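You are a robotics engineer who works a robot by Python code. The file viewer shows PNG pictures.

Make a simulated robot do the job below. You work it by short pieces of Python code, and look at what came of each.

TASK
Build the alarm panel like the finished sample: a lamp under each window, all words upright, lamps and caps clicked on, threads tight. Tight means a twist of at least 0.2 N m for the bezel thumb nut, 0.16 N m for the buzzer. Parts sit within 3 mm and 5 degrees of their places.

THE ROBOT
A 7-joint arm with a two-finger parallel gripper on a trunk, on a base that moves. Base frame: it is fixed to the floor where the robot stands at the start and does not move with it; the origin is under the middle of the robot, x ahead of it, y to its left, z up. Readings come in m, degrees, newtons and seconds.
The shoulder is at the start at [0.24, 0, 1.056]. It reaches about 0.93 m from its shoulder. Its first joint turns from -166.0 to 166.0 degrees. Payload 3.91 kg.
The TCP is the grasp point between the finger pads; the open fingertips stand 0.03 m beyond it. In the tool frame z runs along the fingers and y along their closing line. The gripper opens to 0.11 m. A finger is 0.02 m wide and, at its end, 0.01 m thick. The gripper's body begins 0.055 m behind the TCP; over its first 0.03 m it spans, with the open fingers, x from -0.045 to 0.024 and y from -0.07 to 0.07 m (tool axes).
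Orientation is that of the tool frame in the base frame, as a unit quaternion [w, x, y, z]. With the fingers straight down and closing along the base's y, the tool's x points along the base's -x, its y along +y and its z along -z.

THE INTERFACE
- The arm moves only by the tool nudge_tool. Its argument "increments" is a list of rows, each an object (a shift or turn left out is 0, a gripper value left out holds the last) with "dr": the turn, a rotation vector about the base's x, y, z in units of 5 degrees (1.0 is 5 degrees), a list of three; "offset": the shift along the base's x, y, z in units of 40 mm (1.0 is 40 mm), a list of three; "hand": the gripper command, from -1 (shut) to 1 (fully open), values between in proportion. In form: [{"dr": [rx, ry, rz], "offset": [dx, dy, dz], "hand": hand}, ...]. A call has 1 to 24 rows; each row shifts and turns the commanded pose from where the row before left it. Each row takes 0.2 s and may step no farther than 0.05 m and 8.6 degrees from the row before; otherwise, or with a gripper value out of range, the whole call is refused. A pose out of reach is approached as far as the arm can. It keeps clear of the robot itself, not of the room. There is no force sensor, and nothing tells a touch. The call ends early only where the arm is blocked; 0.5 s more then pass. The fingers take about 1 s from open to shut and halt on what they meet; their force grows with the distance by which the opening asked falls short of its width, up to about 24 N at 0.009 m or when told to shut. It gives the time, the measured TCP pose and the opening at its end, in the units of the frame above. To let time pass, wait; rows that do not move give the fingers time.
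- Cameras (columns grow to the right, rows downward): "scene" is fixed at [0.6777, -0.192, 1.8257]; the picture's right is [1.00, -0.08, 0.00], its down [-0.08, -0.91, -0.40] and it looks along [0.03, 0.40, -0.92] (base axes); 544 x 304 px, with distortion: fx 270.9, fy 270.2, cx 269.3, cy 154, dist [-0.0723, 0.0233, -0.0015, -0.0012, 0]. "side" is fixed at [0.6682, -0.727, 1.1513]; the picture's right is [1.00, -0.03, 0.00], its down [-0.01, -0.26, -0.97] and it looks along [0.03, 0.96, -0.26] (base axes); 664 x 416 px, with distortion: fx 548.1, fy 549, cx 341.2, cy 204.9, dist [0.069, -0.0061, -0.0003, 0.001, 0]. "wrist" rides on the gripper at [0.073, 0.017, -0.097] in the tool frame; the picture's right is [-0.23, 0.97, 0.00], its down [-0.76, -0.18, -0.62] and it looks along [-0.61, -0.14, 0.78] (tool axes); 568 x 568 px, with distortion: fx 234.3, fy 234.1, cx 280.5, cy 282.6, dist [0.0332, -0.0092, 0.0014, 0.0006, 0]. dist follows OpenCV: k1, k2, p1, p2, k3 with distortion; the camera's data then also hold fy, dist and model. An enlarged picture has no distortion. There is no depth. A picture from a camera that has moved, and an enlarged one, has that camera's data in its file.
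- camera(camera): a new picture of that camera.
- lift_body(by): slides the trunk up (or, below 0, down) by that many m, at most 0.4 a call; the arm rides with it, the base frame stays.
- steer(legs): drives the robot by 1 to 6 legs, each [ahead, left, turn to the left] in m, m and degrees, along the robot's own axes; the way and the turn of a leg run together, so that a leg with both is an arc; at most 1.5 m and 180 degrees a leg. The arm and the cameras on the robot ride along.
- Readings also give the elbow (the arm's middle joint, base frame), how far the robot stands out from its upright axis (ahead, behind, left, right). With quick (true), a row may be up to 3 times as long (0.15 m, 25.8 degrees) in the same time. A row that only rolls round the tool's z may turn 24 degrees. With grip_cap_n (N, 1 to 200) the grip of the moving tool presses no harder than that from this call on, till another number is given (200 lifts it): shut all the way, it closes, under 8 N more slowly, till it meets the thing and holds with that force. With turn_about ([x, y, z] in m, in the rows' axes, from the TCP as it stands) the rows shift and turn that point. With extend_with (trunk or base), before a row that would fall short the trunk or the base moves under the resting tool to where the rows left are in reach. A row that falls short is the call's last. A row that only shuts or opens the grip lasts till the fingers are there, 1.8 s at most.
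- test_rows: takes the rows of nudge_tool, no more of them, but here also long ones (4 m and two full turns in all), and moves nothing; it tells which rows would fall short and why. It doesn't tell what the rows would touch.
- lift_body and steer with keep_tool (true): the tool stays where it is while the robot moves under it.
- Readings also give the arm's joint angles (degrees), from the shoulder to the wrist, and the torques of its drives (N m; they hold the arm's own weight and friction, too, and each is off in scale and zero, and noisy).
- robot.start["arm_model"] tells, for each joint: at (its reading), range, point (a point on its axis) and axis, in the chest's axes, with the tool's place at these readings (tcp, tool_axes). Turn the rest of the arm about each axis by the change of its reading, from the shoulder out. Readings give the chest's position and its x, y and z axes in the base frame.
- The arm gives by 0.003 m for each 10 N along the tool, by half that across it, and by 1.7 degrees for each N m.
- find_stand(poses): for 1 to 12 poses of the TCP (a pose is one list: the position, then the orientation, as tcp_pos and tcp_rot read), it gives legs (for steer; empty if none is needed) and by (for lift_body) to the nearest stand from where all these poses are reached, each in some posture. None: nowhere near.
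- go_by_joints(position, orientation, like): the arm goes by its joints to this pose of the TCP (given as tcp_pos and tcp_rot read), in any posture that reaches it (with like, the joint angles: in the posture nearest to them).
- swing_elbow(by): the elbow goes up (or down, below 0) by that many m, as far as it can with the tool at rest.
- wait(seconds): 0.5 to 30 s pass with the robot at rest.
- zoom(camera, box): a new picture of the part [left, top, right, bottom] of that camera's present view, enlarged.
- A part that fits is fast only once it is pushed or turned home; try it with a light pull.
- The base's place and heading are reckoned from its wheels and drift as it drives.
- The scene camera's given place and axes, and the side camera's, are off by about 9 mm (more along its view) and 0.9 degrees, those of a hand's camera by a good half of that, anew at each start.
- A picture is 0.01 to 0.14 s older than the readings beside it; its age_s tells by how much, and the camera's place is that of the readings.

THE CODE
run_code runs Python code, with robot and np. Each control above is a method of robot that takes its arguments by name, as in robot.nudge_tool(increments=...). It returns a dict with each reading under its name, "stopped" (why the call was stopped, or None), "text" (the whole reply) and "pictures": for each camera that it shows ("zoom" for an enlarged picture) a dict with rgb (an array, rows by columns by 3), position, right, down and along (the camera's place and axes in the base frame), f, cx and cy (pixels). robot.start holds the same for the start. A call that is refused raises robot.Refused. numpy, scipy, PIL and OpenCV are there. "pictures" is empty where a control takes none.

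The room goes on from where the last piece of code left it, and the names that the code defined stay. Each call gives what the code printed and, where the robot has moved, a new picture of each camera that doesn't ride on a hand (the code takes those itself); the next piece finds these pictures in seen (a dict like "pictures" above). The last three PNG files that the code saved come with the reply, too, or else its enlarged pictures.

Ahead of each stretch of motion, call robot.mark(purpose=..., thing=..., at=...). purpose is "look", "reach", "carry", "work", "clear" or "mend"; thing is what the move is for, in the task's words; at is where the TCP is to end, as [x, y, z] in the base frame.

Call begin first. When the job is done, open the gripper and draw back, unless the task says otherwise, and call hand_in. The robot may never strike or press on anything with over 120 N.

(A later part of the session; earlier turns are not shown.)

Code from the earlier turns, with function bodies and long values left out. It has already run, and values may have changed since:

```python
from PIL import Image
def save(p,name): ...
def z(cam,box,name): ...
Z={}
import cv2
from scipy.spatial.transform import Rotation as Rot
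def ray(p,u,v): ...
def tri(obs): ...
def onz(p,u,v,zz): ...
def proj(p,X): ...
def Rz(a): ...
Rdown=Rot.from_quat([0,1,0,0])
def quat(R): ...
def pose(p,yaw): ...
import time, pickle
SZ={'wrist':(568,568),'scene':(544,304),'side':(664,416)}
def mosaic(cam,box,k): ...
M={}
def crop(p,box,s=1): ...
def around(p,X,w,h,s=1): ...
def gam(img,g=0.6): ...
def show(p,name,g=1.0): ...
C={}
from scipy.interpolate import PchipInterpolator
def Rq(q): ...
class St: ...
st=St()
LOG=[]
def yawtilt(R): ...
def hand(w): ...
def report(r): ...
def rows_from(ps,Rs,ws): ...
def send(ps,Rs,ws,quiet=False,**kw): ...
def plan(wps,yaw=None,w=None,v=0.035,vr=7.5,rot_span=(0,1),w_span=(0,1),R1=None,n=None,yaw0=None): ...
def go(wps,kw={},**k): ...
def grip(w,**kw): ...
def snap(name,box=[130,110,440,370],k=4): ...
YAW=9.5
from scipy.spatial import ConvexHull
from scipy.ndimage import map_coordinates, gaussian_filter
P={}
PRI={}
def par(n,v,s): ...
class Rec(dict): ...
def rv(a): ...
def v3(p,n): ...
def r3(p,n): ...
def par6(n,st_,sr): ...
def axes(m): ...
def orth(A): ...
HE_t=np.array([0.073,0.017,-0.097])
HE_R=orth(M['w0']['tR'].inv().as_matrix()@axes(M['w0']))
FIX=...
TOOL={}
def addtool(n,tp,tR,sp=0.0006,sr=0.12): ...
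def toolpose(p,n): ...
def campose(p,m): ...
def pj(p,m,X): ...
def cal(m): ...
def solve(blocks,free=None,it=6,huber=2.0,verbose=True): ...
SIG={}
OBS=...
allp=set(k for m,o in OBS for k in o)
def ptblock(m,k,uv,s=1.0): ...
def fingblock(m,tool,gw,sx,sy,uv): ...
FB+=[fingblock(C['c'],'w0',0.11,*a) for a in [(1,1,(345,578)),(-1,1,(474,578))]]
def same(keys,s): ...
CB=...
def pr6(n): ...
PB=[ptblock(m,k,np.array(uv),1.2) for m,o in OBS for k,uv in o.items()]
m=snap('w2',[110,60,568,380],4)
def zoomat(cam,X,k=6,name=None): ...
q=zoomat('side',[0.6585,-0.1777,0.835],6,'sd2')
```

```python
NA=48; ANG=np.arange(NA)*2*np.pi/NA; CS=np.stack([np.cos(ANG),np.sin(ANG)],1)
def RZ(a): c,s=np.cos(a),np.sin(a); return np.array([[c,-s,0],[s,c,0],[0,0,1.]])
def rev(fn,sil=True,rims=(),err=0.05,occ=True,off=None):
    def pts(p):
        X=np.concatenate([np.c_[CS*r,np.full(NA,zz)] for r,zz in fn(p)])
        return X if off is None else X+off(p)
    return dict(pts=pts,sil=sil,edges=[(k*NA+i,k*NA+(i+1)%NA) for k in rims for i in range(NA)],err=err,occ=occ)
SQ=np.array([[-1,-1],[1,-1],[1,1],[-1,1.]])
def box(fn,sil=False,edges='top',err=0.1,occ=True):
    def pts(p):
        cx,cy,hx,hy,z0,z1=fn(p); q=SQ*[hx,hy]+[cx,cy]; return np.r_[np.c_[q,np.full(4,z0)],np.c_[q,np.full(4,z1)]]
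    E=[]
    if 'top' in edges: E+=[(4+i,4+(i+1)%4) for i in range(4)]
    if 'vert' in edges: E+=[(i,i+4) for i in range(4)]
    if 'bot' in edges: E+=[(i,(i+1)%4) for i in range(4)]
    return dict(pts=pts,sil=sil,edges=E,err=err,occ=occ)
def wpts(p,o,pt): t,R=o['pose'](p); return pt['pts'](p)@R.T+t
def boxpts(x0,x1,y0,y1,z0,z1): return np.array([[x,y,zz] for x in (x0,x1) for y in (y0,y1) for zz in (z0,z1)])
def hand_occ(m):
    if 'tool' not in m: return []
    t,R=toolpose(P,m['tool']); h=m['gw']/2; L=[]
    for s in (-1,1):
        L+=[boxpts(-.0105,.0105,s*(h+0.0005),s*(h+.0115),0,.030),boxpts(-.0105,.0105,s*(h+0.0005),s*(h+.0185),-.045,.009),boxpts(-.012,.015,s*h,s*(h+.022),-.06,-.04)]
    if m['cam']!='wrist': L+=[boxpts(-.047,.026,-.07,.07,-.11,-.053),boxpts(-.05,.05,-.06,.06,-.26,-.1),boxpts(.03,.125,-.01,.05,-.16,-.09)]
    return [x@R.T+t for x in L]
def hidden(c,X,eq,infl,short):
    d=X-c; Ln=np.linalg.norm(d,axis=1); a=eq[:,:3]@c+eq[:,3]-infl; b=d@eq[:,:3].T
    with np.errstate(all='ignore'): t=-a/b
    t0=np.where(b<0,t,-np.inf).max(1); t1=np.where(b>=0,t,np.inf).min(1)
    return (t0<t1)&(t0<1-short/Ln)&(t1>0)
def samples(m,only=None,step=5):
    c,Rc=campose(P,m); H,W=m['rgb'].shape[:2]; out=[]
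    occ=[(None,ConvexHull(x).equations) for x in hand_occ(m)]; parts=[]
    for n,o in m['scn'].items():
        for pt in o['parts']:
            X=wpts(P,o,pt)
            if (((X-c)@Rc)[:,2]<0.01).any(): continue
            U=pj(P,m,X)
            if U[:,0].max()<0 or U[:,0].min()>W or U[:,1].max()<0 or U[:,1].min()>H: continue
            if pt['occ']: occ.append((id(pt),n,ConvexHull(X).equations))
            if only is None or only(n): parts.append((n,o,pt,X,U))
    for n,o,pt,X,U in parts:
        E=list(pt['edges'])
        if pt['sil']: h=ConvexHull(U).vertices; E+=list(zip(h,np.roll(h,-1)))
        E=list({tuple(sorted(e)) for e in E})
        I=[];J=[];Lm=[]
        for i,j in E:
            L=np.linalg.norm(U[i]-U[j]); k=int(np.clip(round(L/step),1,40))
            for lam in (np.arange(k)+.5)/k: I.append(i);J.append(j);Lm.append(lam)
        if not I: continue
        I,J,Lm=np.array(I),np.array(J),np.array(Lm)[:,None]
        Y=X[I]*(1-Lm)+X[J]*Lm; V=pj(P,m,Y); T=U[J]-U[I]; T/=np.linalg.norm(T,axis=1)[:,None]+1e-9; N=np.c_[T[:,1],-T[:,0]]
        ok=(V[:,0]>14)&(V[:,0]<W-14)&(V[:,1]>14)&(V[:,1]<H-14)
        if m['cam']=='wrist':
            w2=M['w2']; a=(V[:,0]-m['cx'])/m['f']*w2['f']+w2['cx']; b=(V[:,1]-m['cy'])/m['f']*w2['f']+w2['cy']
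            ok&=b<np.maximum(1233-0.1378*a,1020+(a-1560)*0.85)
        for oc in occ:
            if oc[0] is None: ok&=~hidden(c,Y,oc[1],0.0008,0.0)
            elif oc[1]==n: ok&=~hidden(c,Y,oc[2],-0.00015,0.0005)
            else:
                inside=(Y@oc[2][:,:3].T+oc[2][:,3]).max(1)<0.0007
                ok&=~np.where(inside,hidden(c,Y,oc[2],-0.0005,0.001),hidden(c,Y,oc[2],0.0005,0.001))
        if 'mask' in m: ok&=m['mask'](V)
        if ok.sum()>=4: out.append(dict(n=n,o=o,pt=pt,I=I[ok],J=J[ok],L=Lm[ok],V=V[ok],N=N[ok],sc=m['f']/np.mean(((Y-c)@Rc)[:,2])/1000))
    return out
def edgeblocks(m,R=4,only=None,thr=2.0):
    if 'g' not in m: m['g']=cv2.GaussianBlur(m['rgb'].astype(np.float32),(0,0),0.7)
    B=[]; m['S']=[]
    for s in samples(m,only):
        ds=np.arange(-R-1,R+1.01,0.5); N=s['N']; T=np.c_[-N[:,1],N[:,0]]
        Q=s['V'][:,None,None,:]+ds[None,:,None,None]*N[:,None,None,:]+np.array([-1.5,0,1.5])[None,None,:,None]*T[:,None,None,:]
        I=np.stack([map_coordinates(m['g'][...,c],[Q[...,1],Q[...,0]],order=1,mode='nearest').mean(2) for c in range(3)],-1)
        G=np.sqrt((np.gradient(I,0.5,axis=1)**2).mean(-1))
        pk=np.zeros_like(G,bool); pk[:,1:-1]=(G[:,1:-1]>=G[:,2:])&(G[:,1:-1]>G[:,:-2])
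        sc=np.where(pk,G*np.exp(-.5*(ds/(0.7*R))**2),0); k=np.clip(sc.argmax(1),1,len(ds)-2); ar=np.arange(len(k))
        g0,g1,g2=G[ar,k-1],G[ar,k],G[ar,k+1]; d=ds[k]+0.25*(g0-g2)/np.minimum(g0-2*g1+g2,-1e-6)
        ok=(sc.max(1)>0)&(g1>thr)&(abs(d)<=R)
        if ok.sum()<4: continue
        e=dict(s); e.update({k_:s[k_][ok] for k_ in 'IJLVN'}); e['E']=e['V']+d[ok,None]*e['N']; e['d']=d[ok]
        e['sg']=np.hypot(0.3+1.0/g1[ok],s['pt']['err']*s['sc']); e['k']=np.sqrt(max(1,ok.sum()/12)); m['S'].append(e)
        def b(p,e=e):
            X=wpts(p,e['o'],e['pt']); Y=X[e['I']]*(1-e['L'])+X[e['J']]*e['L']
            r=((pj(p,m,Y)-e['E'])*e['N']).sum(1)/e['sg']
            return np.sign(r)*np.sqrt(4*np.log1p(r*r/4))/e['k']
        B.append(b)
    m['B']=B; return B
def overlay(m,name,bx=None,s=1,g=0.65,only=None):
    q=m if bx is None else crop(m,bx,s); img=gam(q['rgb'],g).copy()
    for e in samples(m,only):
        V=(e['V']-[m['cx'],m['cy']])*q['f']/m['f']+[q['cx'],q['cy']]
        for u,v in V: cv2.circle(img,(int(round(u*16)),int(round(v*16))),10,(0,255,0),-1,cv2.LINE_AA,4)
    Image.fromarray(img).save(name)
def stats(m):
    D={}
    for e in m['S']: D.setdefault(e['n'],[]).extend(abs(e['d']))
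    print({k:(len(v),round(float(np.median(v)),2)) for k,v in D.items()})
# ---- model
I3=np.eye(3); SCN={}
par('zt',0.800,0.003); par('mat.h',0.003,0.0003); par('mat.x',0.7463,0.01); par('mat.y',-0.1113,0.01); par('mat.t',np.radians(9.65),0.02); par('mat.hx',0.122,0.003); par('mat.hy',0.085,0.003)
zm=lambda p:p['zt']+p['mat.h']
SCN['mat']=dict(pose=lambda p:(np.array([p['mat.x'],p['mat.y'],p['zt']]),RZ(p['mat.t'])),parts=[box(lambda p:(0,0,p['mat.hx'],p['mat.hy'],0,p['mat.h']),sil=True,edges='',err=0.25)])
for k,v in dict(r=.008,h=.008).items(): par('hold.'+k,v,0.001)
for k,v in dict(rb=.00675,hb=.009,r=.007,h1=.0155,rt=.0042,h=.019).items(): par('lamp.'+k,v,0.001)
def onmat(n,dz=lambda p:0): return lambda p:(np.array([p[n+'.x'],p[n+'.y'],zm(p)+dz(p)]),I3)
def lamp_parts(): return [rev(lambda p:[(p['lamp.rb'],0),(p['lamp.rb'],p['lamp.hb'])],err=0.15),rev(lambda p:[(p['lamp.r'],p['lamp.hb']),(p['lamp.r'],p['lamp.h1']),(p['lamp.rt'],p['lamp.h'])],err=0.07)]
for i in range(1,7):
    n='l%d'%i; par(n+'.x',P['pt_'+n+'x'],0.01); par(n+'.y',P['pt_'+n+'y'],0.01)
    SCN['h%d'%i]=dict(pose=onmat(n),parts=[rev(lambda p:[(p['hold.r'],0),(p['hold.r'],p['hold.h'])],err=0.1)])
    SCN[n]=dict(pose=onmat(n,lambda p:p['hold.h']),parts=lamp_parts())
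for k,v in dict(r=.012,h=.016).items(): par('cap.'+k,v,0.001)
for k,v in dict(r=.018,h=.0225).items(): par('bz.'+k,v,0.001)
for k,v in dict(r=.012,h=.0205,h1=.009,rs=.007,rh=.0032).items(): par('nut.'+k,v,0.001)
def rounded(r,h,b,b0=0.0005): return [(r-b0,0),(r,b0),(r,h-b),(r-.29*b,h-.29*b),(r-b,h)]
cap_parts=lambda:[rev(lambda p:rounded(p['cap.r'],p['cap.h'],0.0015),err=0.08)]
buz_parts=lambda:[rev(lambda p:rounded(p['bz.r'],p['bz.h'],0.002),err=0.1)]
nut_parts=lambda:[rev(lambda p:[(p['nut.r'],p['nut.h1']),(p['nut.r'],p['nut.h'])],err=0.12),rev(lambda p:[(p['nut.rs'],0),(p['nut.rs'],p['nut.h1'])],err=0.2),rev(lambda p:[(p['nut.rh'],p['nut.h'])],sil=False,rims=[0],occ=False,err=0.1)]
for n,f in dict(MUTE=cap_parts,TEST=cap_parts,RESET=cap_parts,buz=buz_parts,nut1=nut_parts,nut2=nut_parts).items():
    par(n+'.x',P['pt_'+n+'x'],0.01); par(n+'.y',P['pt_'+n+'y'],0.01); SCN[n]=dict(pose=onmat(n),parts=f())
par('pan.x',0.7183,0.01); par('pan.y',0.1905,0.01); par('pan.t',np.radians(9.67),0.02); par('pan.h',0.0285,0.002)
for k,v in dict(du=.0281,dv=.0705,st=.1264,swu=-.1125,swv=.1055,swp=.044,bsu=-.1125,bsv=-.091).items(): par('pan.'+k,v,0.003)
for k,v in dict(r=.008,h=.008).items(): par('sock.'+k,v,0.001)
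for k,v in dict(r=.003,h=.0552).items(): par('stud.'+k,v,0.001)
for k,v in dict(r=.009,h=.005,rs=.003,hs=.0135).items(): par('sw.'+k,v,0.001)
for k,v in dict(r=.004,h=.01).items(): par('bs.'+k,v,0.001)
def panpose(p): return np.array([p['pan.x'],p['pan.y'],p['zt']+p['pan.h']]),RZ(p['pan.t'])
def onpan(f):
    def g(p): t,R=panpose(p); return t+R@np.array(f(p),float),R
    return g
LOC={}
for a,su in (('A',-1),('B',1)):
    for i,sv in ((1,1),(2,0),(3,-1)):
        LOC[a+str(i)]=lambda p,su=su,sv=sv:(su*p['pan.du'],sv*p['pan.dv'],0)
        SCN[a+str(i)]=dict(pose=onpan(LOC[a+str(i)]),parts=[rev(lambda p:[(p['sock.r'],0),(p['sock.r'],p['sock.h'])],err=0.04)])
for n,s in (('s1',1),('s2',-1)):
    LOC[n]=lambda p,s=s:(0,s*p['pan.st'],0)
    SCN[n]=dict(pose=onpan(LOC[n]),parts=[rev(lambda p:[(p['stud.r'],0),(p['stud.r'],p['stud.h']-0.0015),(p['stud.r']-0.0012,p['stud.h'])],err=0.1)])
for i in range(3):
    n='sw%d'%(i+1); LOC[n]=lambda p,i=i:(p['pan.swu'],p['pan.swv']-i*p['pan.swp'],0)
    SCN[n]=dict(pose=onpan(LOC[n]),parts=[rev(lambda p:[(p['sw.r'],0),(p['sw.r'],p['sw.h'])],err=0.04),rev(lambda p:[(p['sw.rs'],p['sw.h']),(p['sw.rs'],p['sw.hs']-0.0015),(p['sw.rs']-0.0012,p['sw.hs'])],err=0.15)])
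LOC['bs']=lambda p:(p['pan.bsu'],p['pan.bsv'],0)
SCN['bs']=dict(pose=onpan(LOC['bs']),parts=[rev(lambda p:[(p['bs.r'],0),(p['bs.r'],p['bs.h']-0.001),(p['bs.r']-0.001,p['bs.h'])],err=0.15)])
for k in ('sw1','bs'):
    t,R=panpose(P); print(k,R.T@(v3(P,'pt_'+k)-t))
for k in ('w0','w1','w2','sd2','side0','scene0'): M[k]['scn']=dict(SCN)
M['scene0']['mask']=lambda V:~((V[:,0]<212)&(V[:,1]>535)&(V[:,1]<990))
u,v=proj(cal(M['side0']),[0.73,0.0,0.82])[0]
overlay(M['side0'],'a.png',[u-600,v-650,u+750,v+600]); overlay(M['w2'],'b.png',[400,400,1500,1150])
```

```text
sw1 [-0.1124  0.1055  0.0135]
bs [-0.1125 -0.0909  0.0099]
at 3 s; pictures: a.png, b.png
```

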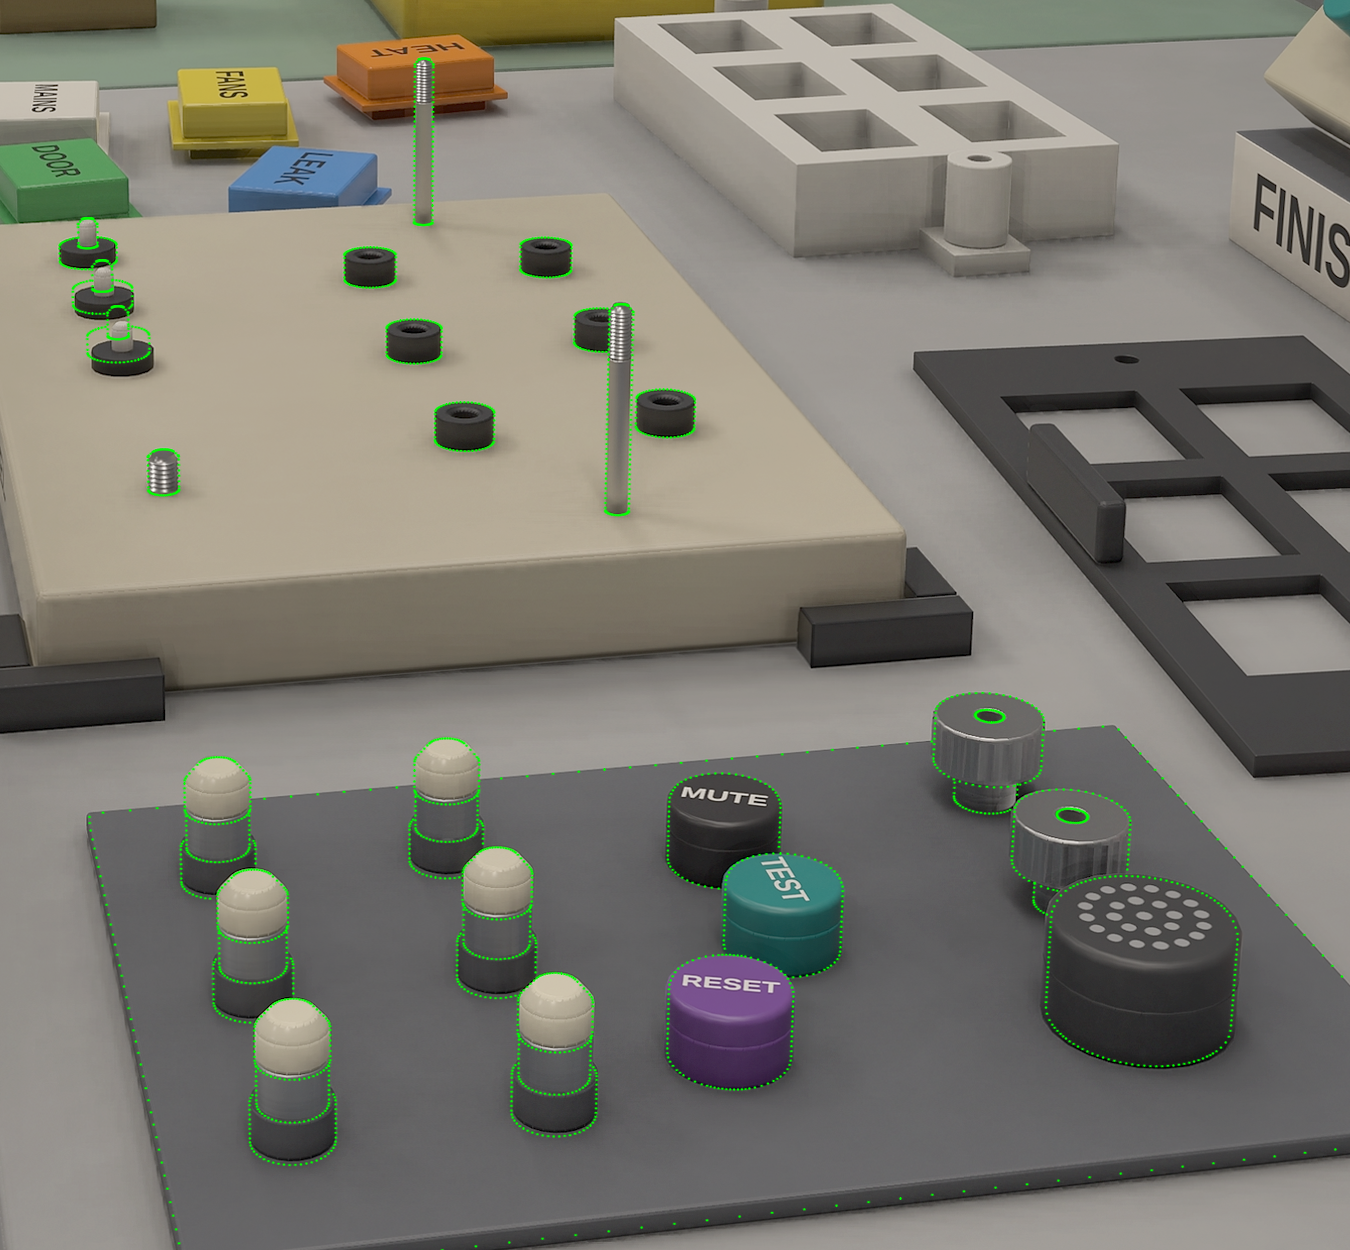

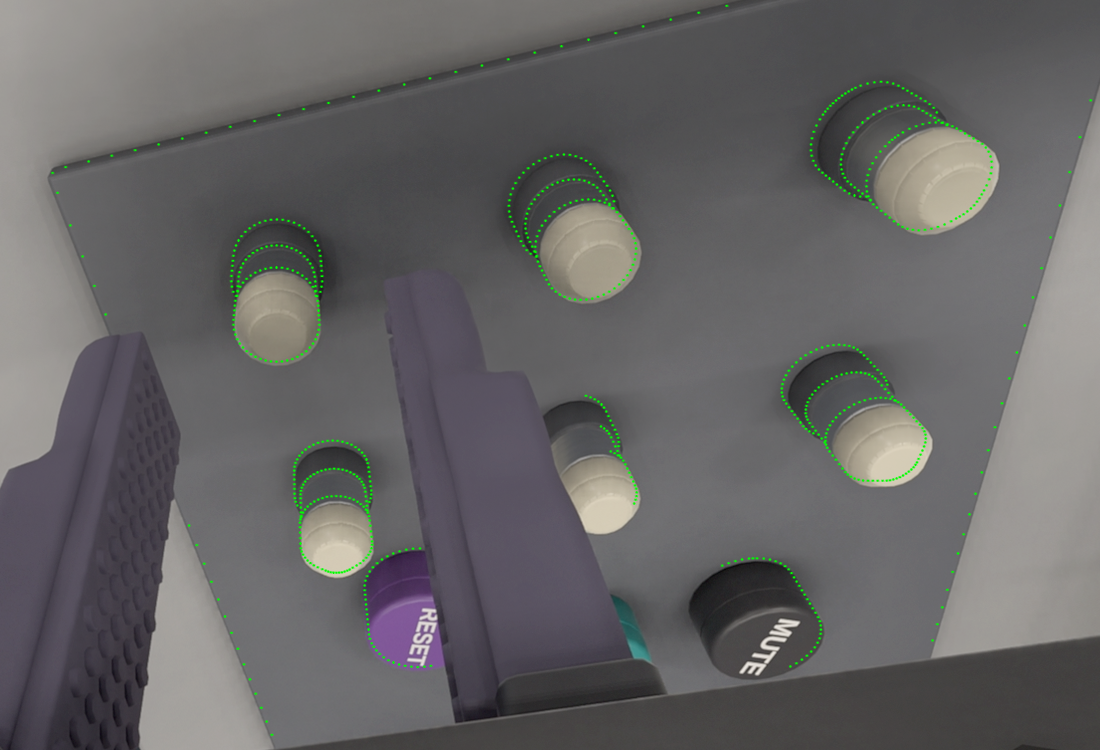

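```python
par('pan.swp',0.0482,0.003)
OBS.append((M['w2'],dict(mat_nl=(449,575),mat_nr=(1549,313),l5=(677,743),l3=(997,671),l1=(1355,597),l6=(738,960),l2=(1298,865),lab1=(138,912),lab3=(89,1150))))
PB=[ptblock(m,k,np.array(uv),2.0) for m,o in OBS for k,uv in o.items()]
solve(PB+FB+CB)
VIEWS=['w0','w1','w2','sd2','side0','scene0']
def BA(Rs=(4,3),views=None,free=None,it=3,extra=[]):
    for R in Rs:
        B=[]
        for k in (views or VIEWS): B+=edgeblocks(M[k],R*(0.6 if M[k]['cam']=='scene' else 1))
        solve(B+PB+FB+CB+extra if views is None else B+extra,free=free,it=it,huber=0)
t=time.time(); BA((7,5,3,3)); print(time.time()-t)
for n in ('he.','scene.','side.','w0.','w1.','w2.'): pr6(n)
def prp(*pre): print({k:round(v*1000,2) if not k.endswith('.t') else round(np.degrees(v),2) for k,v in P.items() if k.startswith(pre)})
prp('zt','mat.','hold.','lamp.','cap.','bz.','nut','pan.','sock.','stud.','sw.','bs.','f.','l1.','l5.','l6.')
for k in VIEWS: stats(M[k])
overlay(M['w2'],'b.png',[500,450,1450,1100])
```

```text
n 244 params 144 median|r| 0.15 >3: 0.000
n 7740 params 214 median|r| 0.35 >3: 0.003
n 6450 params 214 median|r| 0.29 >3: 0.001
n 6453 params 214 median|r| 0.28 >3: 0.000
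n 6641 params 214 median|r| 0.27 >3: 0.000
23.100855588912964
he. [-0.43  0.72  4.95] [ 0.33 -0.02 -0.19] sig [0.3  0.32 0.51] [0.07 0.07 0.15]
scene. [ -3.07  14.96 -14.07] [-0.81  0.17  0.65] sig [1.38 1.29 2.44] [0.07 0.08 0.15]
side. [-0.18  9.55  0.02] [ 0.34 -0.3   0.75] sig [1.46 1.45 0.78] [0.02 0.02 0.15]
w0. [ 0.2  -0.36  0.41] [-0.01 -0.06  0.09] sig [0.42 0.43 0.44] [0.07 0.07 0.07]
w1. [1.3  0.89 0.68] [-0.    0.02  0.06] sig [0.36 0.36 0.36] [0.07 0.07 0.07]
w2. [ 0.68  0.61 -0.06] [-0.05  0.02  0.09] sig [0.37 0.37 0.42] [0.07 0.07 0.07]
{'f.hx': np.float64(9.82), 'f.dy': np.float64(1.03), 'f.z': np.float64(29.8), 'zt': np.float64(801.13), 'mat.h': np.float64(3.81), 'mat.x': np.float64(745.93), 'mat.y': np.float64(-110.91), 'mat.t': np.float64(10.0), 'mat.hx': np.float64(122.05), 'mat.hy': np.float64(85.04), 'hold.r': np.float64(7.92), 'hold.h': np.float64(6.9), 'lamp.rb': np.float64(7.04), 'lamp.hb': np.float64(10.1), 'lamp.r': np.float64(6.85), 'lamp.h1': np.float64(15.5), 'lamp.rt': np.float64(8.42), 'lamp.h': np.float64(30.29), 'l1.x': np.float64(641.64), 'l1.y': np.float64(-78.21), 'l5.x': np.float64(659.06), 'l5.y': np.float64(-176.9), 'l6.x': np.float64(708.36), 'l6.y': np.float64(-168.17), 'cap.r': np.float64(12.38), 'cap.h': np.float64(15.32), 'bz.r': np.float64(18.89), 'bz.h': np.float64(22.25), 'nut.r': np.float64(11.9), 'nut.h': np.float64(20.12), 'nut.h1': np.float64(8.95), 'nut.rs': np.float64(6.93), 'nut.rh': np.float64(3.44), 'nut1.x': np.float64(813.26), 'nut1.y': np.float64(-42.7), 'nut2.x': np.float64(821.71), 'nut2.y': np.float64(-90.04), 'pan.x': np.float64(716.54), 'pan.y': np.float64(189.16), 'pan.t': np.float64(10.06), 'pan.h': np.float64(28.86), 'pan.du': np.float64(28.04), 'pan.dv': np.float64(69.9), 'pan.st': np.float64(124.93),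 'pan.swu': np.float64(-112.12), 'pan.swv': np.float64(105.06), 'pan.swp': np.float64(50.13), 'pan.bsu': np.float64(-111.89), 'pan.bsv': np.float64(-89.94), 'sock.r': np.float64(7.9), 'sock.h': np.float64(7.99), 'stud.r': np.float64(2.78), 'stud.h': np.float64(55.49), 'sw.r': np.float64(8.82), 'sw.h': np.float64(5.07), 'sw.rs': np.float64(2.7), 'sw.hs': np.float64(13.18), 'bs.r': np.float64(3.41), 'bs.h': np.float64(10.06)}
{'mat': (122, 0.11), 'h1': (33, 0.27), 'l1': (61, 0.72), 'h2': (21, 0.46), 'l2': (25, 0.34), 'h3': (26, 0.5), 'l3': (34, 0.92), 'h5': (32, 0.46), 'l5': (57, 0.46), 'h6': (32, 0.41), 'l6': (67, 0.5), 'RESET': (23, 0.3), 'buz': (64, 0.1), 'B3': (4, 0.05), 's2': (88, 0.11)}
{'mat': (133, 0.28), 'h1': (34, 0.32), 'l1': (59, 0.79), 'h2': (34, 0.45), 'l2': (64, 0.8), 'h3': (31, 0.39), 'l3': (54, 0.46), 'h4': (31, 0.46), 'l4': (44, 0.84), 'h5': (32, 0.43), 'l5': (53, 0.35), 'h6': (31, 0.46), 'l6': (65, 0.66), 'MUTE': (62, 0.09), 'RESET': (18, 0.18), 'buz': (30, 0.26), 'nut1': (14, 0.31), 'B3': (28, 0.08), 's2': (118, 0.11)}
{'mat': (83, 0.48), 'h1': (41, 0.23), 'l1': (77, 0.85), 'h2': (38, 0.49), 'l2': (76, 0.81), 'h3': (15, 0.51), 'l3': (65, 0.68), 'h4': (13, 0.21), 'l4': (24, 0.77), 'h5': (23, 0.58), 'l5': (63, 0.68), 'h6': (36, 0.44), 'l6': (76, 1.07), 'MUTE': (34, 0.42), 'RESET': (21, 0.2)}
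{'mat': (39, 0.18), 'h1': (14, 0.32), 'l1': (26, 0.72), 'h2': (23, 0.04), 'l2': (32, 0.69), 'h3': (17, 0.26), 'l3': (16, 0.53), 'h4': (24, 0.25), 'l4': (69, 0.63), 'h5': (35, 0.17), 'l5': (54, 0.66), 'h6': (43, 0.15), 'l6': (82, 0.54)}
{'mat': (154, 0.74), 'h1': (19, 0.22), 'l1': (52, 0.85), 'h2': (23, 0.18), 'l2': (55, 0.59), 'h3': (19, 0.1), 'l3': (60, 0.64), 'h4': (24, 0.08), 'l4': (70, 0.7), 'h5': (42, 0.24), 'l5': (82, 0.7), 'h6': (42, 0.26), 'l6': (80, 0.64), 'MUTE': (59, 0.46), 'TEST': (67, 0.37), 'RESET': (91, 0.52), 'buz': (127, 0.63), 'nut1': (119, 0.39), 'nut2': (108, 0.47), 'A1': (58, 0.1), 'A2': (58, 0.05), 'A3': (60, 0.16), 'B1': (58, 0.18), 'B2': (33, 0.08), 'B3': (60, 0.09), 's1': (114, 0.13), 's2': (130, 0.2), 'sw1': (104, 0.39), 'sw2': (107, 0.25), 'sw3': (108, 0.17), 'bs': (63, 0.48)}
{'mat': (160, 0.41), 'h1': (19, 0.08), 'l1': (31, 1.11), 'h2': (20, 0.1), 'l2': (35, 0.93), 'l3': (38, 0.83), 'h4': (10, 0.19), 'l4': (40, 1.33), 'l5': (34, 1.02), 'l6': (40, 1.21), 'MUTE': (50, 0.48), 'TEST': (44, 0.6), 'RESET': (39, 0.76), 'buz': (49, 0.43), 'nut1': (95, 0.33), 'nut2': (95, 0.33), 'A1': (50, 0.09), 'A2': (50, 0.2), 'A3': (50, 0.26), 'B1': (50, 0.23), 'B2': (50, 0.08), 'B3': (50, 0.08), 's1': (62, 0.35), 's2': (57, 0.26), 'sw1': (100, 0.14), 'bs': (50, 0.17)}
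at 3 s; pictures: b.png
```

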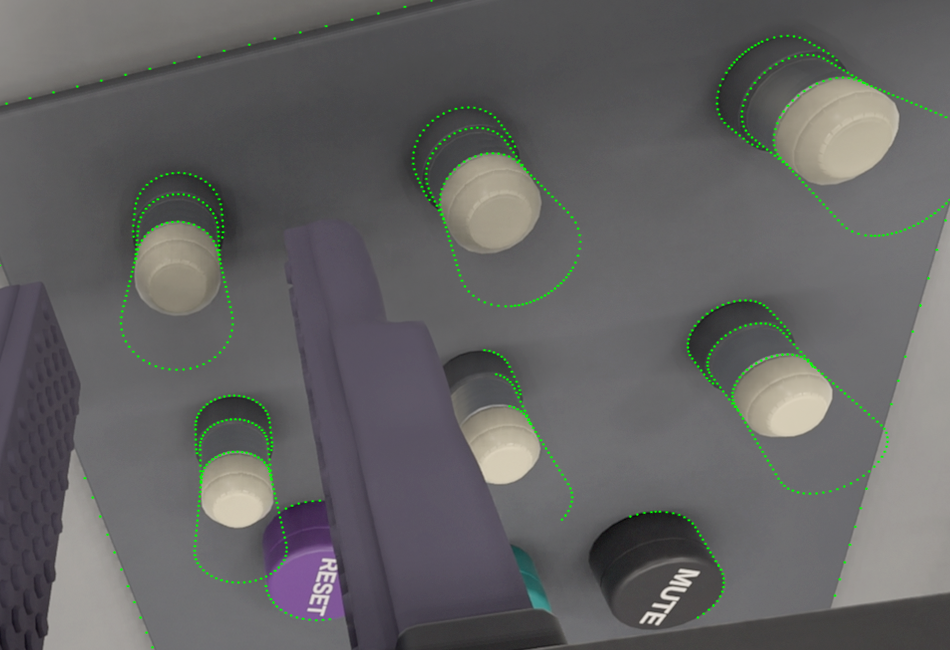

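```python
def solve(blocks,free=None,it=6,huber=2.0,verbose=True):
    deps=[]
    for b in blocks:
        r=Rec(P); b(r); deps.append([k for k in r.used if (free is None or free(k))])
    names=sorted(set(k for d in deps for k in d)); ix={k:i for i,k in enumerate(names)}
    for _ in range(it):
        H=np.diag([1/PRI[k][1]**2 for k in names]); g=np.array([(P[k]-PRI[k][0])/PRI[k][1]**2 for k in names])
        for b,d in zip(blocks,deps):
            if not d: continue
            r=b(P); J=np.zeros((len(r),len(d)))
            for j,k in enumerate(d):
                o=P[k]; P[k]=o+1e-6; J[:,j]=(b(P)-r)/1e-6; P[k]=o
            w=(1/(1+(r/huber)**2) if huber and not getattr(b,'hard',0) else np.ones(len(r)))/getattr(b,'k',1)**2
            I=[ix[k] for k in d]; H[np.ix_(I,I)]+=J.T@(J*w[:,None]); g[I]+=J.T@(w*r)
        dx=-np.linalg.solve(H,g)
        for k in names: P[k]=float(P[k]+dx[ix[k]])
    allr=np.concatenate([b(P) for b in blocks])
    SIG.update(dict(zip(names,np.sqrt(np.diag(np.linalg.inv(H))))))
    if verbose: print('n',len(allr),'params',len(names),'median|r| %.2f'%np.median(abs(allr)),'>3: %.3f'%np.mean(abs(allr)>3))
_eb=edgeblocks
def edgeblocks(m,R=4,only=None,thr=2.0):
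    _eb(m,R,only,thr); B=[]
    for e in m['S']:
        def b(p,e=e):
            X=wpts(p,e['o'],e['pt']); Y=X[e['I']]*(1-e['L'])+X[e['J']]*e['L']
            return ((pj(p,m,Y)-e['E'])*e['N']).sum(1)/e['sg']
        b.k=e['k']; B.append(b)
    m['B']=B; return B
def BA(Rs=(4,3),views=None,free=None,it=3,extra=[],only=None,verbose=True):
    for i,R in enumerate(Rs):
        B=[]
        for k in (views or VIEWS): B+=edgeblocks(M[k],R*(0.6 if M[k]['cam']=='scene' else 1),only)
        solve(B+PB+FB+CB+extra if views is None else B+extra,free=free,it=it,huber=max(2,R/2),verbose=verbose and i==len(Rs)-1)
for k,v in dict(rb=.007,hb=.0102,r=.007,h1=.016,rt=.0045,h=.020).items(): par('lamp.'+k,v,0.0005)
BA((5,3,3))
for n in ('he.','scene.','side.','w0.','w1.','w2.'): pr6(n)
def prp(*pre): print(', '.join('%s %.2f'%(k,v*1000 if not k.endswith(('.t','.a','.b','.c')) else np.degrees(v)) for k,v in P.items() if k.startswith(pre)))
prp('zt','mat.','hold.','lamp.','cap.','bz.','nut','pan.','sock.','stud.','sw.','bs.','f.','l1.','l5.','l6.')
stats(M['w2']); stats(M['sd2'])
overlay(M['w2'],'b.png',[500,450,1450,1100])
print('tool now',toolpose(P,'w2')[0],'cmd',st.p)
```

```text
n 7898 params 214 median|r| 0.47 >3: 0.029
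he. [-0.29  0.96  5.33] [ 0.29 -0.08  0.11] sig [0.3  0.32 0.52] [0.07 0.07 0.15]
scene. [-10.19   9.68 -16.53] [-0.56 -0.19  0.26] sig [1.48 1.32 2.41] [0.07 0.08 0.15]
side. [-4.04  9.44 -0.66] [ 0.36 -0.28  0.41] sig [1.5  1.44 0.78] [0.01 0.01 0.15]
w0. [-0.74 -0.29  0.06] [-0.03 -0.01  0.02] sig [0.42 0.43 0.44] [0.07 0.07 0.07]
w1. [0.67 0.31 0.27] [-0.01 -0.01 -0.01] sig [0.36 0.36 0.35] [0.07 0.07 0.07]
w2. [ 0.17 -0.06 -0.3 ] [-0.02  0.    0.01] sig [0.37 0.37 0.42] [0.07 0.07 0.07]
f.hx 9.81, f.dy 1.05, f.z 29.97, zt 800.97, mat.h 3.90, mat.x 745.56, mat.y -112.32, mat.t 9.62, mat.hx 121.88, mat.hy 84.90, hold.r 7.95, hold.h 6.80, lamp.rb 7.01, lamp.hb 10.20, lamp.r 6.97, lamp.h1 16.35, lamp.rt 4.61, lamp.h 19.13, l1.x 641.65, l1.y -78.95, l5.x 658.41, l5.y -177.61, l6.x 707.71, l6.y -169.23, cap.r 12.37, cap.h 15.28, bz.r 18.88, bz.h 22.21, nut.r 11.92, nut.h 20.18, nut.h1 9.06, nut.rs 6.81, nut.rh 3.43, nut1.x 813.20, nut1.y -44.76, nut2.x 821.25, nut2.y -92.15, pan.x 718.05, pan.y 187.55, pan.t 9.68, pan.h 29.02, pan.du 28.01, pan.dv 69.91, pan.st 124.91, pan.swu -111.99, pan.swv 104.84, pan.swp 50.06, pan.bsu -111.75, pan.bsv -90.12, sock.r 7.90, sock.h 7.97, stud.r 2.77, stud.h 55.37, sw.r 8.80, sw.h 5.09, sw.rs 2.70, sw.hs 13.18, bs.r 3.39, bs.h 10.14
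{'mat': (90, 0.23), 'h1': (40, 0.24), 'l1': (106, 0.36), 'h2': (38, 0.44), 'l2': (104, 0.59), 'h3': (14, 0.42), 'l3': (93, 0.32), 'h4': (13, 0.21), 'l4': (32, 0.45), 'h5': (22, 0.16), 'l5': (91, 0.29), 'h6': (36, 0.28), 'l6': (98, 0.47), 'MUTE': (34, 0.32), 'RESET': (37, 0.26)}
{'mat': (39, 0.11), 'h1': (13, 0.21), 'l1': (27, 0.33), 'h2': (30, 0.05), 'l2': (59, 0.58), 'h3': (18, 0.26), 'l3': (17, 0.26), 'h4': (34, 0.15), 'l4': (109, 0.3), 'h5': (35, 0.12), 'l5': (57, 0.39), 'h6': (41, 0.27), 'l6': (111, 0.35)}
tool now [ 0.6577 -0.1777  0.8699] cmd [ 0.6593 -0.1779  0.87  ]
at 3 s; pictures: b.png
```

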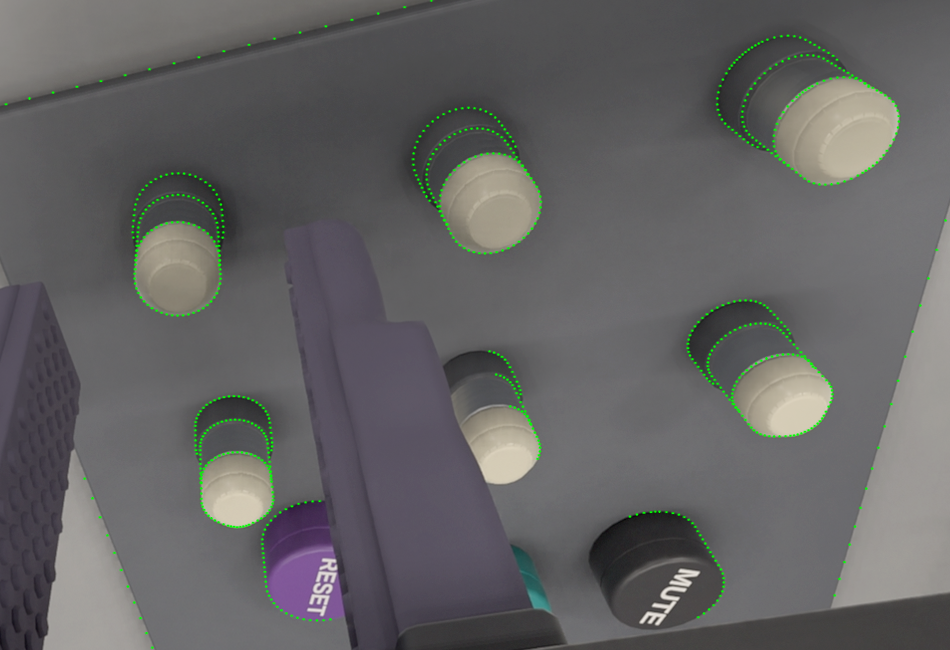

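```python
OFF=toolpose(P,'w2')[0]-st.p
def topz(): return zm(P)
tgt=np.array([P['l5.x'],P['l5.y'],zm(P)+P['hold.h']+0.033])
r=go([tgt-OFF],v=0.012)
r=grip(0.0)
def snap(name,box=[190,130,400,330],k=4):
    m=mosaic('wrist',box,k); r=st.last
    m.update(tp=np.array(r['tcp_pos']),tR=Rq(r['tcp_rot']),cp=st.p.copy(),cR=st.R,gw=r['grip_width'],tool=name,scn=dict(SCN)); M[name]=m
    addtool(name,m['tp'],m['tR']); return m
def sidesnap(name,tool,X,cam='side',k=6):
    q=zoomat(cam,X,k,name); q['tool']=tool; q['scn']=dict(SCN); return q
def locate(name,others=(),Rs=(8,4,3),extra_free=(),only=None):
    fr=lambda k:k.startswith((name+'.',)+tuple(extra_free))
    BA(Rs,views=[name]+list(others),free=fr,only=only)
    t,R=toolpose(P,name); m=M[name]
    print(name,'tool',t,'vs cmd',np.round((t-m['cp'])*1000,2),'vs reading',np.round((t-m['tp'])*1000,2),'rot vs cmd',np.round((Rot.from_matrix(R)*m['cR'].inv()).as_rotvec(degrees=True),2))
    return t,R
m=snap('w3',[190,130,520,330]); q=sidesnap('sd3','w3',tgt-[0,0,0.02])
locate('w3',['sd3'])
overlay(m,'a.png'); overlay(q,'b.png')
```

```text
t=4.2 tcp [ 0.6588 -0.1771  0.844 ] err(mm) [-1.2  0.7 -0.8] yaw 9.52 rerr [-0.01  0.11  0.02] w 0.0344 stop None
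    q [-33.8, 90.0, 90.7, 113.3, 90.2, 89.3, 91.0] tq [-0.2, 15.68, -9.29, 1.23, 0.11, -0.17, -0.09] chest [0.1398, 0.0005, 1.0544]
t=5.2 tcp [ 0.6588 -0.1771  0.844 ] err(mm) [-1.2  0.7 -0.8] yaw 9.52 rerr [-0.01  0.11  0.02] w 0.0128 stop None
    q [-33.8, 90.0, 90.7, 113.3, 90.2, 89.3, 91.0] tq [0.45, 15.97, -9.24, 0.92, 0.04, -0.14, -0.11] chest [0.1398, 0.0005, 1.0544]
n 1152 params 6 median|r| 0.53 >3: 0.012
w3 tool [ 0.6588 -0.1769  0.845 ] vs cmd [-1.26  0.96  0.26] vs reading [-0.02  0.21  1.04] rot vs cmd [-0.03  0.05  0.06]
at 5 s; pictures: scene, side, a.png, b.png
```

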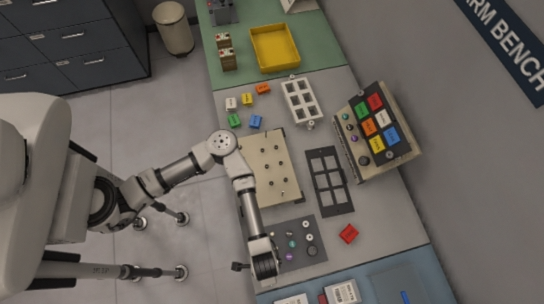

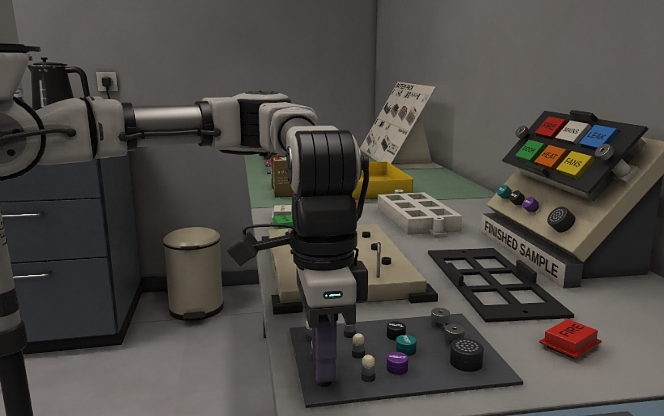

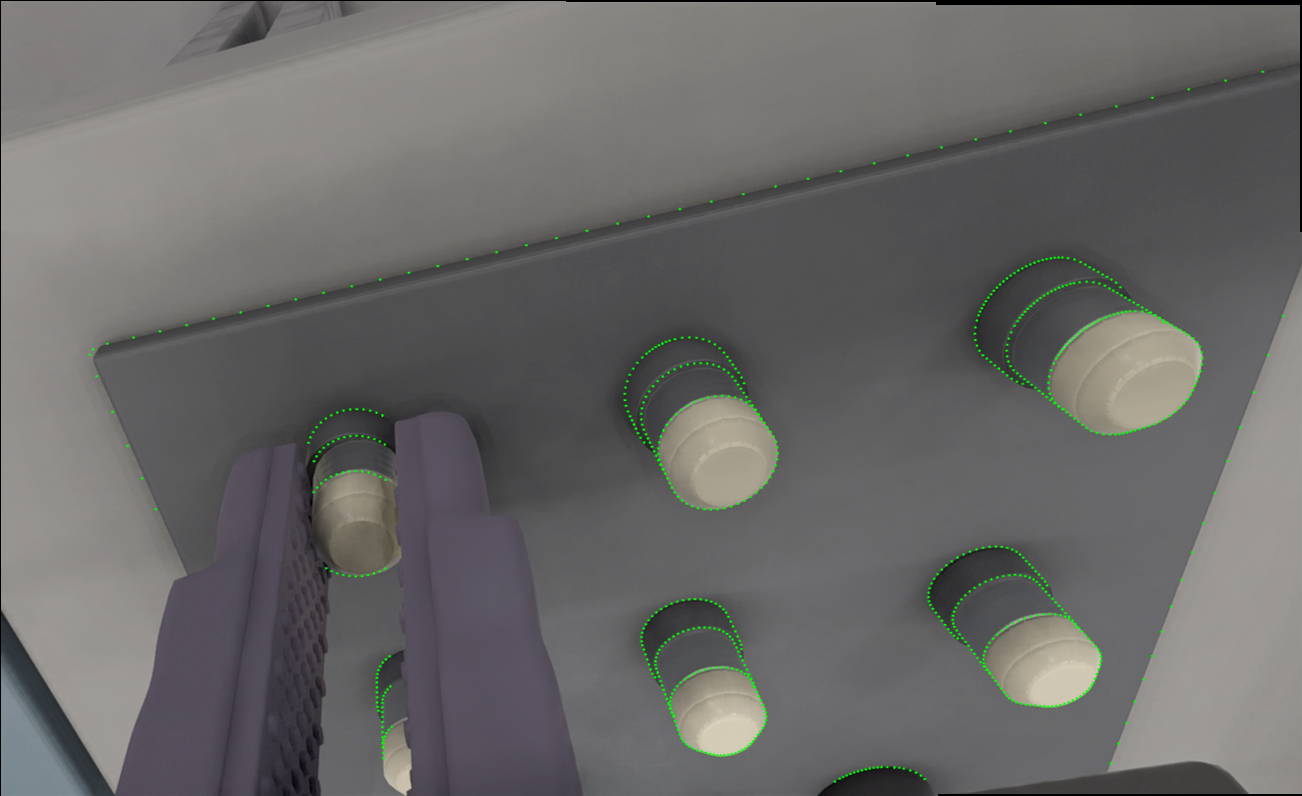

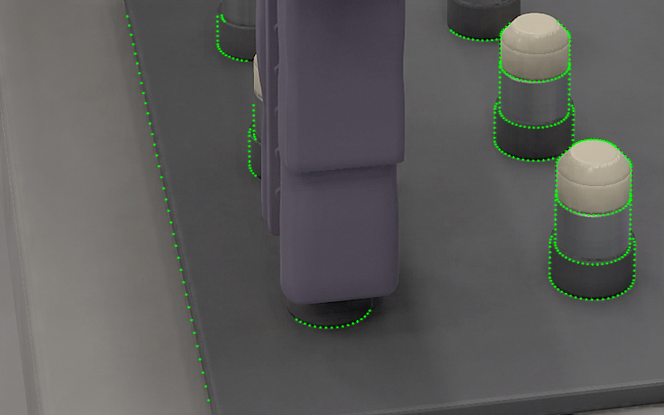

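```python
FLIP=Rdown.as_matrix()
HELD={}
def take(obj,view,sp=0.0005,sr=1.0):
    """record the pose of obj in the tool frame from a located view"""
    t,R=toolpose(P,view); to,Ro=SCN[obj]['pose'](P); o=SCN.pop(obj)
    n='in_'+obj+'_'+view; par6(n+'.',sp,sr); HELD.clear(); HELD.update(name=obj,key=n,t=R.T@(to-t),R=R.T@Ro,parts=o['parts'])
    print('in hand',np.round(HELD['t']*1000,2))
def heldobj(view,h=None):
    h=dict(h or HELD)
    def pose(p):
        t,R=toolpose(p,view); return t+R@(h['t']+v3(p,h['key']+'.')),R@r3(p,h['key']+'.')@h['R']
    return dict(pose=pose,parts=h['parts'])
_snap=snap
def snap(name,box=[190,130,400,330],k=4):
    m=_snap(name,box,k)
    if HELD: m['scn'][HELD['name']]=heldobj(name)
    return m
def sidesnap(name,tool,X,cam='side',k=6):
    q=zoomat(cam,X,k,name); q['tool']=tool; q['scn']=dict(M[tool]['scn']); return q
def place_of(n): return SCN[n]['pose'](P)[0]
take('l5','w3')
OFF=np.array([-0.0014,0.0005,0.0])
s=place_of('B1'); hov=np.array([s[0],s[1],0.889])
robot.mark(purpose='carry',thing='lamp',at=[s[0],s[1],0.871])
p0=st.p.copy()
r=go([p0+[0,0,0.02],p0+[0.002,0.012,0.055],[0.685,0.03,0.935],hov-OFF+[-0.003,-0.02,0.028],hov-OFF],v=0.04)
m=snap('w4',[60,60,480,360]); q=sidesnap('sd4','w4',hov-[0,0,0.04])
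overlay(m,'a.png'); show(crop(q,[150,60,510,360],2.5),'b.png',0.65)
```

```text
in hand [ 0.45 -0.63 33.37]
t=9.2 tcp [0.734  0.2604 0.889 ] err(mm) [-1.3 -0.3  0. ] yaw 9.52 rerr [-0.01  0.11  0.02] w 0.0128 stop None
    q [-72.5, 90.0, 84.4, 89.7, 90.0, 95.7, 153.4] tq [-0.62, 18.04, -9.46, 1.49, 0.09, -0.16, -0.17] chest [0.1398, 0.0005, 1.0544]
at 9 s; pictures: scene, side, a.png, b.png
```

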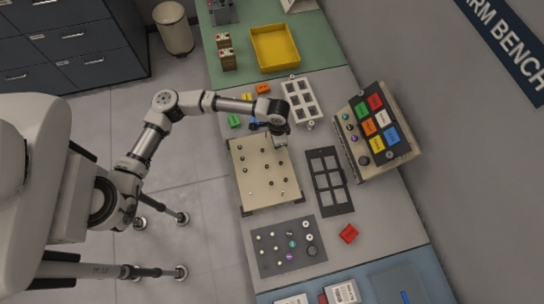

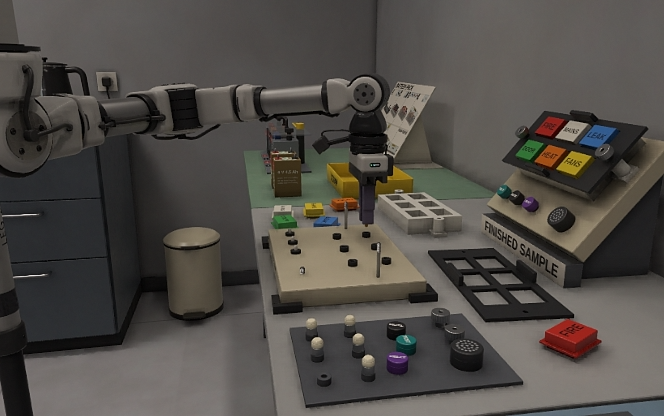

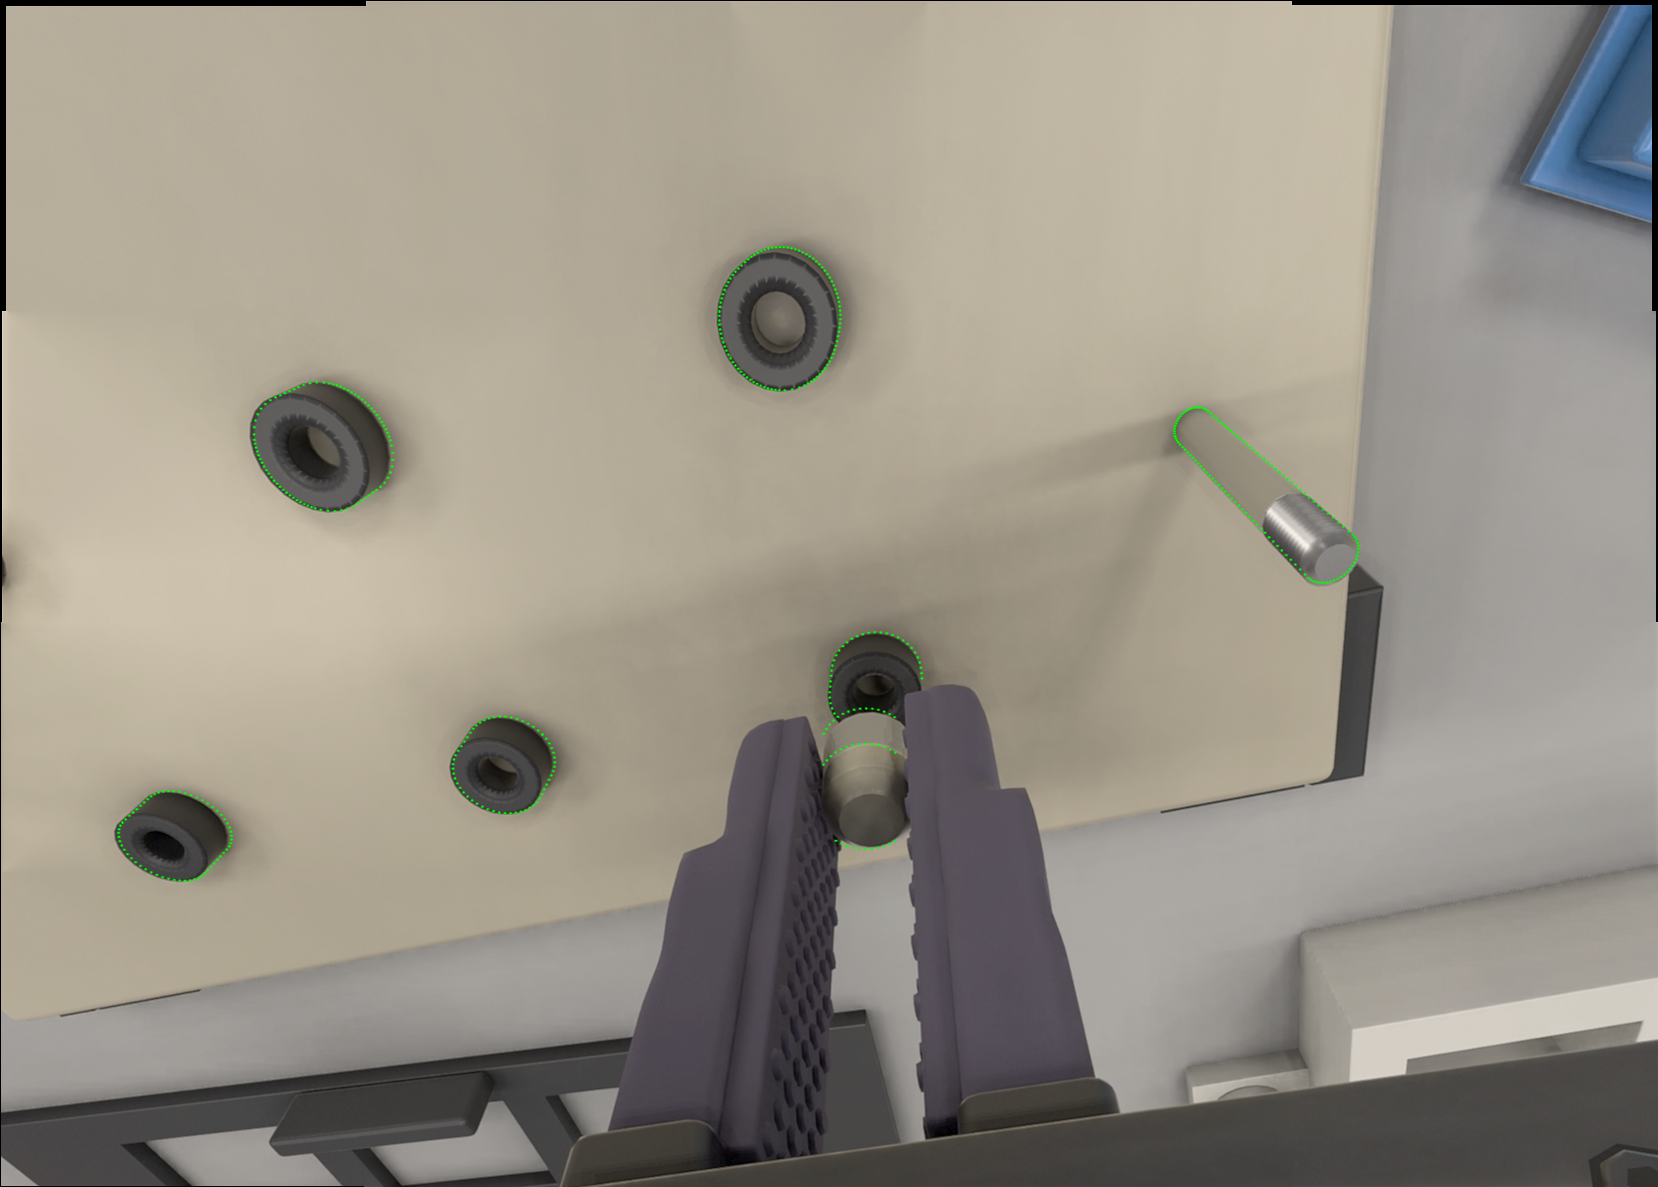

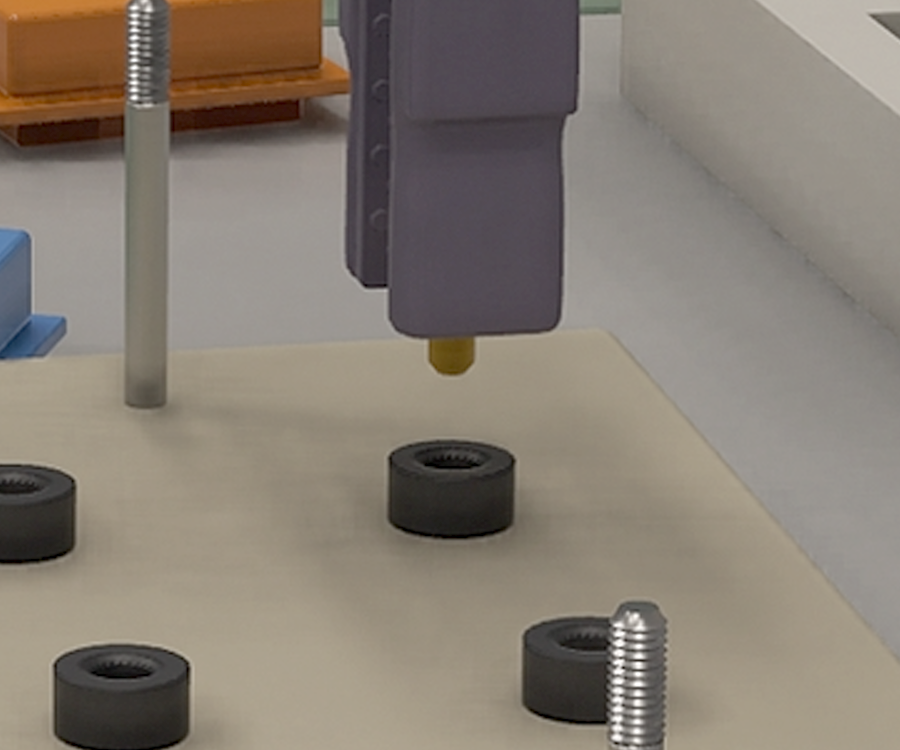

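```python
par('lamp.rp',0.0028,0.0005); par('lamp.hp',0.0065,0.0015)
pin=rev(lambda p:[(p['lamp.rp']-0.001,-p['lamp.hp']),(p['lamp.rp'],-p['lamp.hp']+0.0012),(p['lamp.rp'],0)],err=0.05)
HELD['parts'].append(pin)
locate('w4',['sd4'],extra_free=(HELD['key'],'lamp.rp','lamp.hp'))
VIEWS+=['w3','w4','sd4']
BA((3,3))
for n in ('he.','side.','w3.','w4.',HELD['key']+'.'): pr6(n)
prp('zt','lamp.','pan.','sock.','stud.')
def heldpose(view): return M[view]['scn'][HELD['name']]['pose'](P)
t,R=heldpose('w4'); s=place_of('B1'); tip=t+R@[0,0,-P['lamp.hp']]
print('lamp base',t,'tip',tip,'socket',s,'top',s[2]+P['sock.h'],'tip-socket mm',np.round((tip-s)*1000,2),'axis',R[:,2])
print('tool-cmd',toolpose(P,'w4')[0]-st.p)
overlay(q,'b.png',[150,60,510,360],2)
```

```text
n 931 params 14 median|r| 0.44 >3: 0.033
w4 tool [0.7339 0.2606 0.8885] vs cmd [-1.38 -0.06 -0.52] vs reading [-0.07  0.23 -0.52] rot vs cmd [ 0.02 -0.01  0.1 ]
n 9577 params 234 median|r| 0.45 >3: 0.027
he. [-0.19  0.92  5.21] [ 0.31 -0.11  0.1 ] sig [0.23 0.23 0.37] [0.06 0.06 0.08]
side. [-4.16  9.29 -0.56] [ 0.35 -0.28  0.39] sig [0.85 0.82 0.55] [0.01 0.01 0.07]
w3. [-0.    0.13  0.97] [-0.02 -0.02  0.02] sig [0.29 0.28 0.29] [0.06 0.06 0.05]
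w4. [ 0.05  0.13 -0.66] [-0.   -0.04  0.04] sig [0.54 0.54 0.29] [0.07 0.07 0.05]
in_l5_w3. [-0.12  0.84  0.26] [-1.06  0.26 -0.05] sig [0.19 0.17 0.34] [0.57 0.51 1.  ]
zt 801.06, lamp.rb 7.00, lamp.hb 10.22, lamp.r 6.97, lamp.h1 16.36, lamp.rt 4.66, lamp.h 19.14, pan.x 718.05, pan.y 187.35, pan.t 9.67, pan.h 29.04, pan.du 27.99, pan.dv 69.94, pan.st 124.92, pan.swu -111.97, pan.swv 104.83, pan.swp 50.07, pan.bsu -111.73, pan.bsv -90.14, sock.r 7.91, sock.h 7.94, stud.r 2.79, stud.h 55.35, lamp.rp 2.73, lamp.hp 5.05
lamp base [0.7336 0.2607 0.8547] tip [0.7336 0.2608 0.8497] socket [0.7339 0.261  0.8301] top 0.8380399039156413 tip-socket mm [-0.29 -0.24 19.57] axis [ 0.008  -0.0178  0.9998]
tool-cmd [-0.0013 -0.0001 -0.0007]
at 9 s; pictures: b.png
```

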